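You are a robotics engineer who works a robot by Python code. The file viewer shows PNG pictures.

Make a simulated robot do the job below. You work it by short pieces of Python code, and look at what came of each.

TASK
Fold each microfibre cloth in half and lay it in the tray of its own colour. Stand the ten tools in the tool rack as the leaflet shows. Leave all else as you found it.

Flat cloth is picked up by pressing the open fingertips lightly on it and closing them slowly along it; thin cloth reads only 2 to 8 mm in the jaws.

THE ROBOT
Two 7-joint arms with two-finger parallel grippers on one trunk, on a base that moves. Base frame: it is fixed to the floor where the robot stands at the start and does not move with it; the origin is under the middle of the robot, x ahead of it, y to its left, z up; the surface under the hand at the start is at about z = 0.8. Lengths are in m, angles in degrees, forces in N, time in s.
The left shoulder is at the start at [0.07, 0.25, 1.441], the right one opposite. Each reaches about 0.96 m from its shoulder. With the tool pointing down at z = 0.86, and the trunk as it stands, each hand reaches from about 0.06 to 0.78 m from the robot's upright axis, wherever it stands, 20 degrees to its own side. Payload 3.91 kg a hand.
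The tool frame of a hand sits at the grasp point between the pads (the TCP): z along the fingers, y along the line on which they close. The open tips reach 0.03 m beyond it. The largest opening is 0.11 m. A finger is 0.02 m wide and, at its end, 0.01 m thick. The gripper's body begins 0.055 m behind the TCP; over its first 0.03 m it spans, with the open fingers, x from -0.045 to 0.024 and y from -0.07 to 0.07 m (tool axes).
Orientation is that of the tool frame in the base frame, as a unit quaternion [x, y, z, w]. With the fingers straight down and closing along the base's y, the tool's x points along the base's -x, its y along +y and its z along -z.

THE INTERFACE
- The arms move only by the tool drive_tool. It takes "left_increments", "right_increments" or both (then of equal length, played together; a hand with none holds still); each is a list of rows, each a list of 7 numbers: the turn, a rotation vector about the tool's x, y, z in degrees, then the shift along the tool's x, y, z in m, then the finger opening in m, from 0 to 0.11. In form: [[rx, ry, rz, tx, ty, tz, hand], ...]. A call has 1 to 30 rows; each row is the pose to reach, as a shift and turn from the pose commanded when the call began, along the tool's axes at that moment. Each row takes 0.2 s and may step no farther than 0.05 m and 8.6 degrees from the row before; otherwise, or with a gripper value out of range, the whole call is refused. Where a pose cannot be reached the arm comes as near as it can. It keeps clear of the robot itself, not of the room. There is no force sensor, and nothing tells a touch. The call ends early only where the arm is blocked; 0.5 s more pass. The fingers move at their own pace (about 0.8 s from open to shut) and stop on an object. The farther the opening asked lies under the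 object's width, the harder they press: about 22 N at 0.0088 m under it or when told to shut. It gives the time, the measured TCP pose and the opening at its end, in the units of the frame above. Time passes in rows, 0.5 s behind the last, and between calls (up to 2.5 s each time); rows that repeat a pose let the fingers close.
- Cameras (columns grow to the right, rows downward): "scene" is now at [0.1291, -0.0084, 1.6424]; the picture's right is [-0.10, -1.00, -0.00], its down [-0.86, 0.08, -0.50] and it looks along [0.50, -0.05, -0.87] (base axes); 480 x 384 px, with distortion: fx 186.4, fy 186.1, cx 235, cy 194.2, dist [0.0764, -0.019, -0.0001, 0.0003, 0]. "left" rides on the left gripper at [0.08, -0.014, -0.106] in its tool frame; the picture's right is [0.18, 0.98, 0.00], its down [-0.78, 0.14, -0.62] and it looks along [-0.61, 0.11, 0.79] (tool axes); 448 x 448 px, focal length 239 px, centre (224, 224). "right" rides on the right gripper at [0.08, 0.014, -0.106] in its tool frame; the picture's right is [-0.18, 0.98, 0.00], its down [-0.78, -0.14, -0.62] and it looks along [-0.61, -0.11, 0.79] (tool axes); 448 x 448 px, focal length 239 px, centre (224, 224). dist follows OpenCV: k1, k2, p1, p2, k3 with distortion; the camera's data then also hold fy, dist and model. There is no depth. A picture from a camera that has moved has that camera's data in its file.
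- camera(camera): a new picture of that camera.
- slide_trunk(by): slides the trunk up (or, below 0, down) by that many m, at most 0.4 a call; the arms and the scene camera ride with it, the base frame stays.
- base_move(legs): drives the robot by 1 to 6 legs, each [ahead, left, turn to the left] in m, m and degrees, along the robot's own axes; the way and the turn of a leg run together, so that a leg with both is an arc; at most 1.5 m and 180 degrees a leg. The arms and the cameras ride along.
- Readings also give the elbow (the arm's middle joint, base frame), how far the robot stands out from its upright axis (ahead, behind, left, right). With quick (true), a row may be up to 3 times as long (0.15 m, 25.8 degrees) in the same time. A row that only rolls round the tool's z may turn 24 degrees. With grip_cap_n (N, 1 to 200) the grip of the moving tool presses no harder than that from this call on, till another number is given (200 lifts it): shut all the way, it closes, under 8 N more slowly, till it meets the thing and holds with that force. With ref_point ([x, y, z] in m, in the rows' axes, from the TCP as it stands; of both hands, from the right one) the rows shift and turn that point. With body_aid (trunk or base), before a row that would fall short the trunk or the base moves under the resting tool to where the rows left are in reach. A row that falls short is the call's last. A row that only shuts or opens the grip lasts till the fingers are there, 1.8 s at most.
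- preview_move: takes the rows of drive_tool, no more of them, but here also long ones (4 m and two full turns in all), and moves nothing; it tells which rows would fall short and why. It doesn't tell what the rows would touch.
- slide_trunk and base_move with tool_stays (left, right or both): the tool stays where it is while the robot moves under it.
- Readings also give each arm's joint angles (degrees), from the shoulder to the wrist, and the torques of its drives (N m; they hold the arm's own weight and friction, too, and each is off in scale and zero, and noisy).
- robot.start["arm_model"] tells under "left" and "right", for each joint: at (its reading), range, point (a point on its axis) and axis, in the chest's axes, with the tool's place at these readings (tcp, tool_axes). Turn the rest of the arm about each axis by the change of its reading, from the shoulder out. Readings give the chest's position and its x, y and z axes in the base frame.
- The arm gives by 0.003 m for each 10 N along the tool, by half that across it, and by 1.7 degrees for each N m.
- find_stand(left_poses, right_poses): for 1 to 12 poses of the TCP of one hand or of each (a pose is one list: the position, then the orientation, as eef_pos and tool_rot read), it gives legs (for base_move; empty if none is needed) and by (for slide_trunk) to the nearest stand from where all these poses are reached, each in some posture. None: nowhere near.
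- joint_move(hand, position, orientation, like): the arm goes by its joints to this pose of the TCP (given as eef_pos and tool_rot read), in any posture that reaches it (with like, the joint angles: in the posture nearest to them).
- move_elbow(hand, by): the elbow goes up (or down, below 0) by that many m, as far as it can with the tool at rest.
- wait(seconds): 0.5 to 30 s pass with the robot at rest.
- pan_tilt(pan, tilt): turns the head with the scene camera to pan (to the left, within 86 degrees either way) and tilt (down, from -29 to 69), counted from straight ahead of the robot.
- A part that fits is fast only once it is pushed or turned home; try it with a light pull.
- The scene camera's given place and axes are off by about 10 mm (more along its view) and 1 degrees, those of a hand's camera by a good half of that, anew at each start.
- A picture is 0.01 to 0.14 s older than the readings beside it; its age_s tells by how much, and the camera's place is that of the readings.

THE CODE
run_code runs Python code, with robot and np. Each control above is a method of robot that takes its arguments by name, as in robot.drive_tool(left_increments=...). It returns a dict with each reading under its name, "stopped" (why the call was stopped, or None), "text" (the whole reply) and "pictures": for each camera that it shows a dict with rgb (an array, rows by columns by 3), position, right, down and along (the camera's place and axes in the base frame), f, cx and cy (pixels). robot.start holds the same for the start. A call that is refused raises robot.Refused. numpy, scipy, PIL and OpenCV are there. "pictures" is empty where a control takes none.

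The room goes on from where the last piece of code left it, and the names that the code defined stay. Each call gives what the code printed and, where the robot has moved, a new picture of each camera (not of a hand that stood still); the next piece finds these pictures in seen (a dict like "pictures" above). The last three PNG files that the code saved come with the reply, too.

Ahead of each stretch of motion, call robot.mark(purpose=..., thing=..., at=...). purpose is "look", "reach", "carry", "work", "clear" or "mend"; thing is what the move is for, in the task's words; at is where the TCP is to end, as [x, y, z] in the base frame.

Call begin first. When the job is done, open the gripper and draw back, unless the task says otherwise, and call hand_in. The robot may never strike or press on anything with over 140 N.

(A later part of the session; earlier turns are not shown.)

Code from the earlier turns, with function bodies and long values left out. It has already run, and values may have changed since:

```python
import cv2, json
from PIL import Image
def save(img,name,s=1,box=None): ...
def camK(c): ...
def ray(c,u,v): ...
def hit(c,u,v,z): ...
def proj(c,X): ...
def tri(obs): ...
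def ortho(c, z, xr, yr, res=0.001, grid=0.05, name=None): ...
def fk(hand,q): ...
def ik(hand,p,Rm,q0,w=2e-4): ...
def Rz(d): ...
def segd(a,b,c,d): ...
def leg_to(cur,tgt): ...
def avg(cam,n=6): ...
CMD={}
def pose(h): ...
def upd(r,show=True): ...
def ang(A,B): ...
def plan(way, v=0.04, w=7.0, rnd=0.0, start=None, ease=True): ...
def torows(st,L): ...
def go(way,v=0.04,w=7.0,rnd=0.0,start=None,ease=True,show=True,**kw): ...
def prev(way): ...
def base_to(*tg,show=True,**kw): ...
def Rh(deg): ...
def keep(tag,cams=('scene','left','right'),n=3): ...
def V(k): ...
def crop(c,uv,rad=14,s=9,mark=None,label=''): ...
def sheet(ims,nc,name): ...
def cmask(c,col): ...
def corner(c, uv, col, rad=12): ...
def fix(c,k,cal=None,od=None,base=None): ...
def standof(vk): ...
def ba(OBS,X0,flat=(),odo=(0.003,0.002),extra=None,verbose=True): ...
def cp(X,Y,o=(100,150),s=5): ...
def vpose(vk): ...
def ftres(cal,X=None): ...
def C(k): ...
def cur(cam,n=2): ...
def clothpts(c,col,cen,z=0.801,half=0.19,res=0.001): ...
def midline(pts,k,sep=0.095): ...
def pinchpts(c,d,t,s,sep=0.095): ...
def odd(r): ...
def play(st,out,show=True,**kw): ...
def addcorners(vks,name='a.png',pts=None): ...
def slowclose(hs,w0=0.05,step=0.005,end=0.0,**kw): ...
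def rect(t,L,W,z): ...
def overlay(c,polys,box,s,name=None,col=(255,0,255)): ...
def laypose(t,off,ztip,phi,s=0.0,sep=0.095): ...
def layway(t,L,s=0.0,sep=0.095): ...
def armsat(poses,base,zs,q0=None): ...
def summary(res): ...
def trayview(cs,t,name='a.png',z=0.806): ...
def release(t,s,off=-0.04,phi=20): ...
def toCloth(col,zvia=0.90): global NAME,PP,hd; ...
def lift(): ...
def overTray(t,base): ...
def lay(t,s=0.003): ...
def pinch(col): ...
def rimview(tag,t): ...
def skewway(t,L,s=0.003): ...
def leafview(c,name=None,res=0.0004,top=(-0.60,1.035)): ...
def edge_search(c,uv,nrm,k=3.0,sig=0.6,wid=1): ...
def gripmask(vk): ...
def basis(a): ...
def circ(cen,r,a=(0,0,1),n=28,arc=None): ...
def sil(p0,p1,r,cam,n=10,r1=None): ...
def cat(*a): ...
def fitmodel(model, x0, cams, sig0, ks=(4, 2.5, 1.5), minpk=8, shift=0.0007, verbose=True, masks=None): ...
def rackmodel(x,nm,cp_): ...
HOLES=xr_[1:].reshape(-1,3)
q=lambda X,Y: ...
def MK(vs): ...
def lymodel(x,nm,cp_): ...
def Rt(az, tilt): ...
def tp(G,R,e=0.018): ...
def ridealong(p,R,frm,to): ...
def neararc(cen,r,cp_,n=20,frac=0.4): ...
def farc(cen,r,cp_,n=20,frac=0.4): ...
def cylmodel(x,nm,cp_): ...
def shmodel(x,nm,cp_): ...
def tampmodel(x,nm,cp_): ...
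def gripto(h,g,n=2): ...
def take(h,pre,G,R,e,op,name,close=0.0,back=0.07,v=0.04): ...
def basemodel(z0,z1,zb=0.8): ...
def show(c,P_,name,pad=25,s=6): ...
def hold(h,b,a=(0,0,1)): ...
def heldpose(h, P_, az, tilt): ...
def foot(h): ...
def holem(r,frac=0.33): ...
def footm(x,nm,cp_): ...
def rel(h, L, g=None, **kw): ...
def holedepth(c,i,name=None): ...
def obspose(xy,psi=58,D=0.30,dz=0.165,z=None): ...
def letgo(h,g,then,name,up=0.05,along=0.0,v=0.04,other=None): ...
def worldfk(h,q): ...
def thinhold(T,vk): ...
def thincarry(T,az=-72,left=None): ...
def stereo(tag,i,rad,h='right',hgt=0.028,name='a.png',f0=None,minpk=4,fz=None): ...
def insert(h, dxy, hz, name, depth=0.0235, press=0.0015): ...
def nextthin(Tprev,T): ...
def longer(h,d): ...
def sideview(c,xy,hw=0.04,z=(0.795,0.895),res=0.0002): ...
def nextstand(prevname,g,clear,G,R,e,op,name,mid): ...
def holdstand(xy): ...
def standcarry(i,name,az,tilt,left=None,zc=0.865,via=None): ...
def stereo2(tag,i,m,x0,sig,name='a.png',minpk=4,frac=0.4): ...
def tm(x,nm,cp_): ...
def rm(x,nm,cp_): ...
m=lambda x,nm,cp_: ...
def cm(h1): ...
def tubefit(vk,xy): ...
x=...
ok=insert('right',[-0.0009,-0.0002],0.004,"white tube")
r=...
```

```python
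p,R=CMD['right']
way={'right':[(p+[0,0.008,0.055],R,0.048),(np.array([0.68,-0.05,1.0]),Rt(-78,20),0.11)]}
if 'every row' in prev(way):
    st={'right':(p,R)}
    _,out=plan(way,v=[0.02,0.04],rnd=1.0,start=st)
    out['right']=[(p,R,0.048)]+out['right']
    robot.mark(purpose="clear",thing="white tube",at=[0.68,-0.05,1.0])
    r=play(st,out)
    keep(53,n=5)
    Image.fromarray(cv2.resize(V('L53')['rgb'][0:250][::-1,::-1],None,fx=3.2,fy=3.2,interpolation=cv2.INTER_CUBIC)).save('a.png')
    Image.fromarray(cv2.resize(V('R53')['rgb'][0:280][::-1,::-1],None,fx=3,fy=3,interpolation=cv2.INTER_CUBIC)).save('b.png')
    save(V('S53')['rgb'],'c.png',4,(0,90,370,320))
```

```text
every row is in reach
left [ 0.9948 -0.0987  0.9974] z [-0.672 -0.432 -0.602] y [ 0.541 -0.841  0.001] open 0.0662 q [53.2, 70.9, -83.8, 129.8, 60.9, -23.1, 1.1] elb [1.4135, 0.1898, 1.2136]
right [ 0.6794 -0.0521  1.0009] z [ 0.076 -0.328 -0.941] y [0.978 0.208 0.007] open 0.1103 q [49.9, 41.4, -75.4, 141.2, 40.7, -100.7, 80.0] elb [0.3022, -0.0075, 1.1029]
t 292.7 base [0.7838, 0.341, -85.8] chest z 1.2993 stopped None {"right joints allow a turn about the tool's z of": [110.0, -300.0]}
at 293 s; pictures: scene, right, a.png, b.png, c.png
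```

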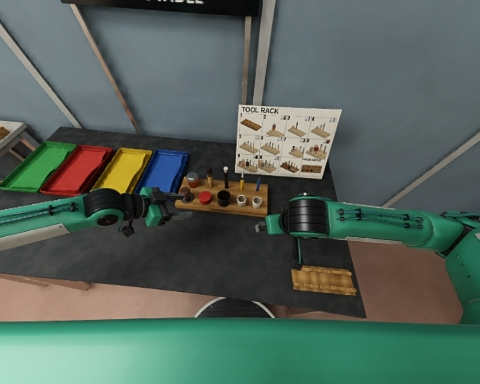

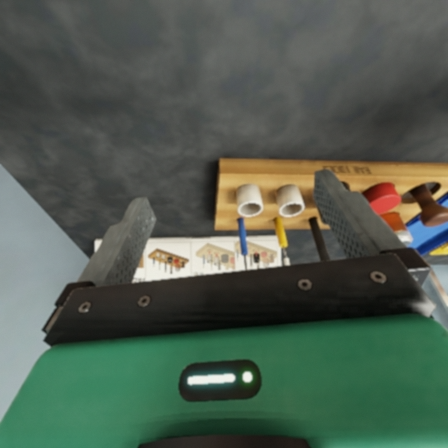

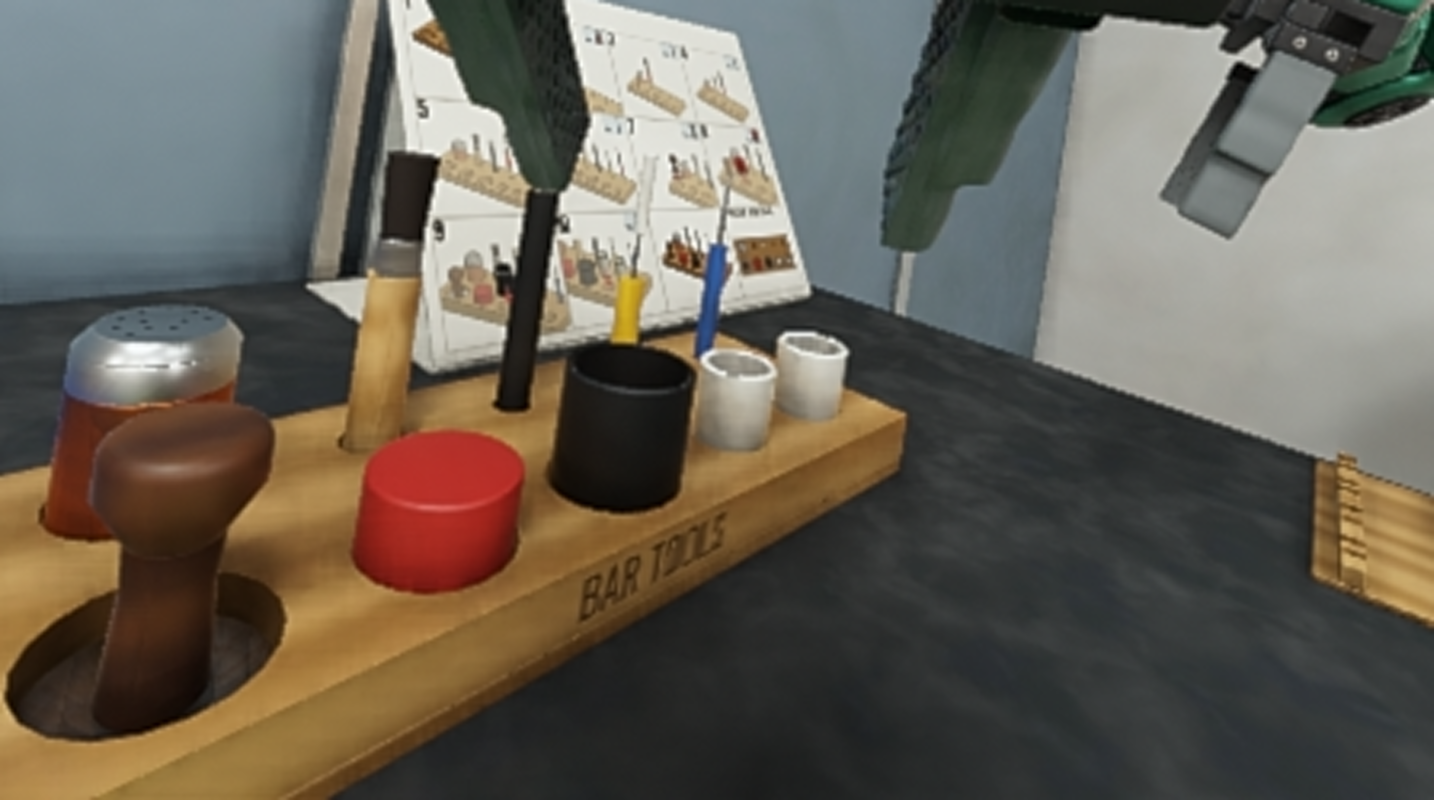

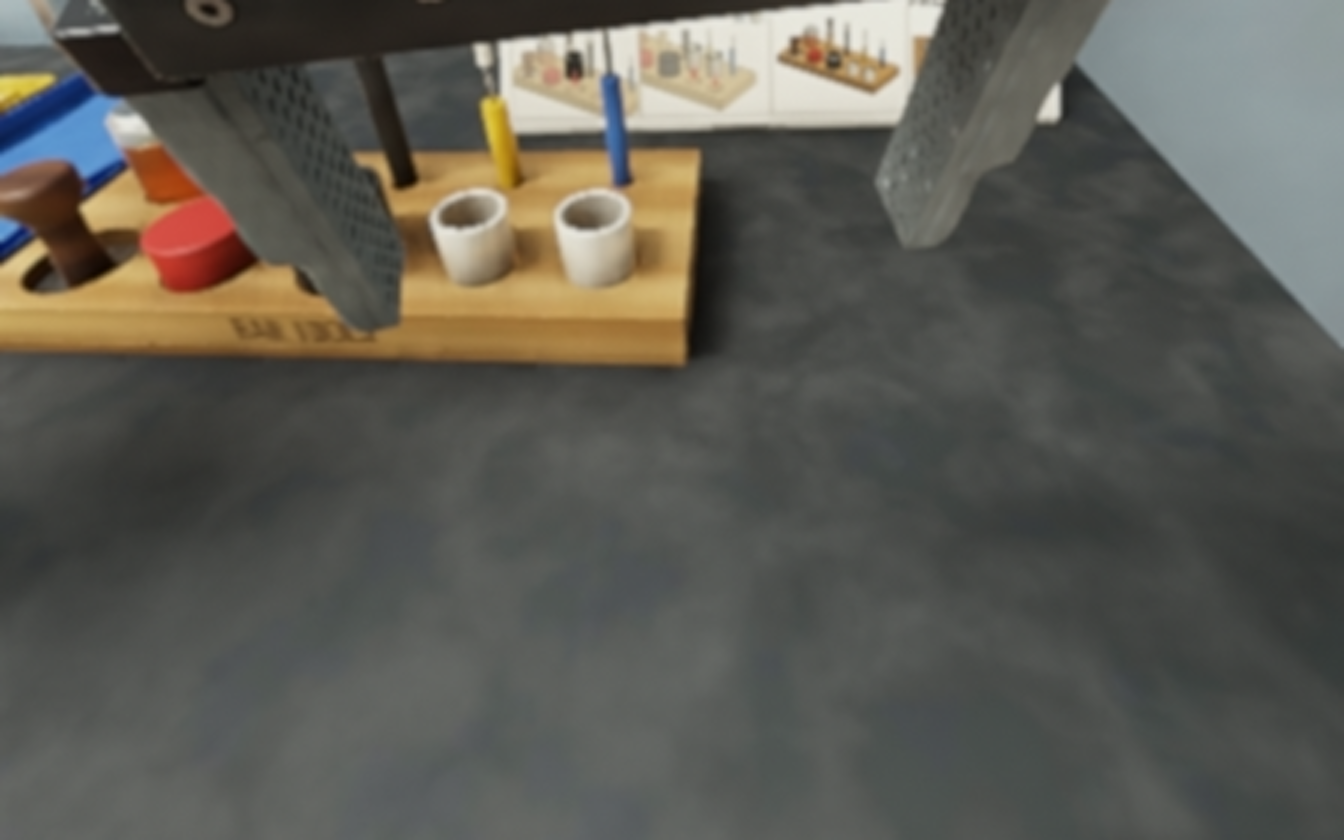

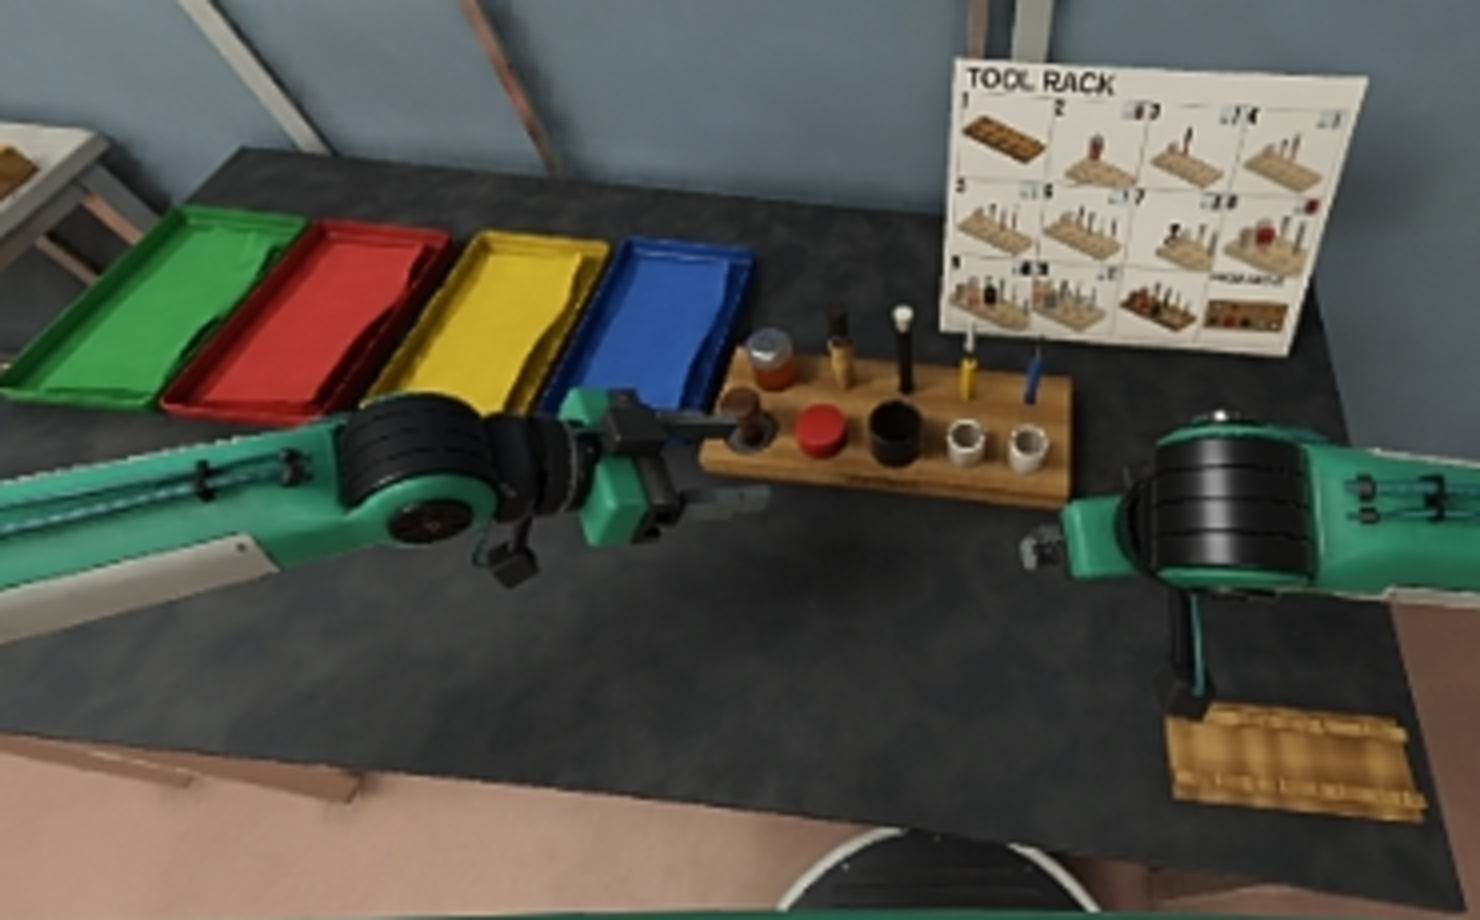

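```python
for nm,i,rr,h,vs in (('red',1,0.026,0.0485,['L53','R46','R47']),('cup',2,0.0275,0.069,['L53','R49','R50']),('tube a',3,0.0184,0.0575,['L53','R53','R52']),('tube b',4,0.0184,0.0575,['L53','R53'])):
    m=lambda x,n_,cp_:cat(sil([x[0],x[1],0.836],[x[0],x[1],x[2]-0.004],rr,cp_,8),farc(x,rr,cp_,30,0.4))
    x=fitmodel(m,[*HOLES[i,:2],0.808+h],{k:C(k) for k in vs},0.004,ks=(3,2,1.5),shift=0.0007,masks=MK(vs),verbose=False); print(nm,'foot z %.4f'%(x[2]-h),(x[:2]-HOLES[i,:2]).round(4))
ims=[ortho(C(v),0.81,(0.37,0.64),(-0.04,0.13),0.0006,0.05) for v in ('S5','S20','S53')]
Image.fromarray(np.hstack(ims)).save('a.png')
ortho(C('S53'),0.808,(1.05,1.87),(-0.56,-0.18),0.0008,None,'b.png')
```

```text
red foot z 0.8091 [-0.0006  0.    ]
cup foot z 0.8089 [-0.0013  0.0016]
tube a foot z 0.8084 [0.0003 0.0028]
tube b foot z 0.8088 [0.0022 0.0048]
at 293 s; pictures: a.png, b.png
```

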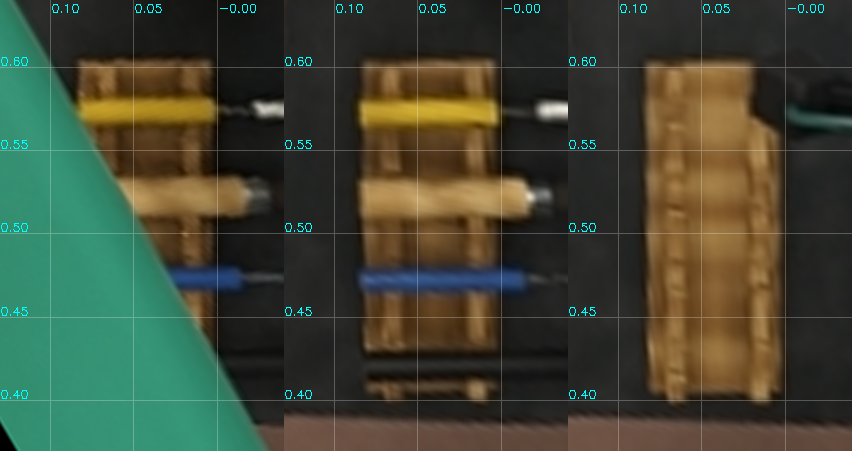

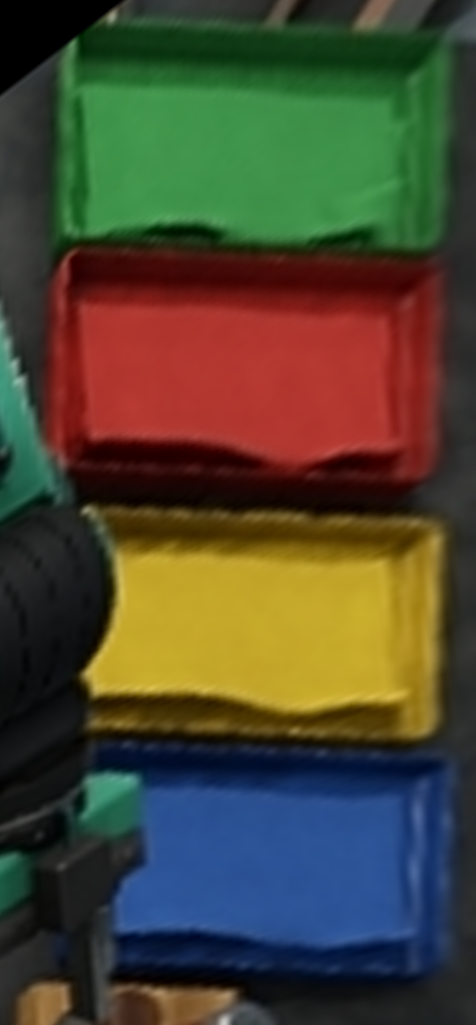

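Request:
hand_in()

```text
Handed in.
```

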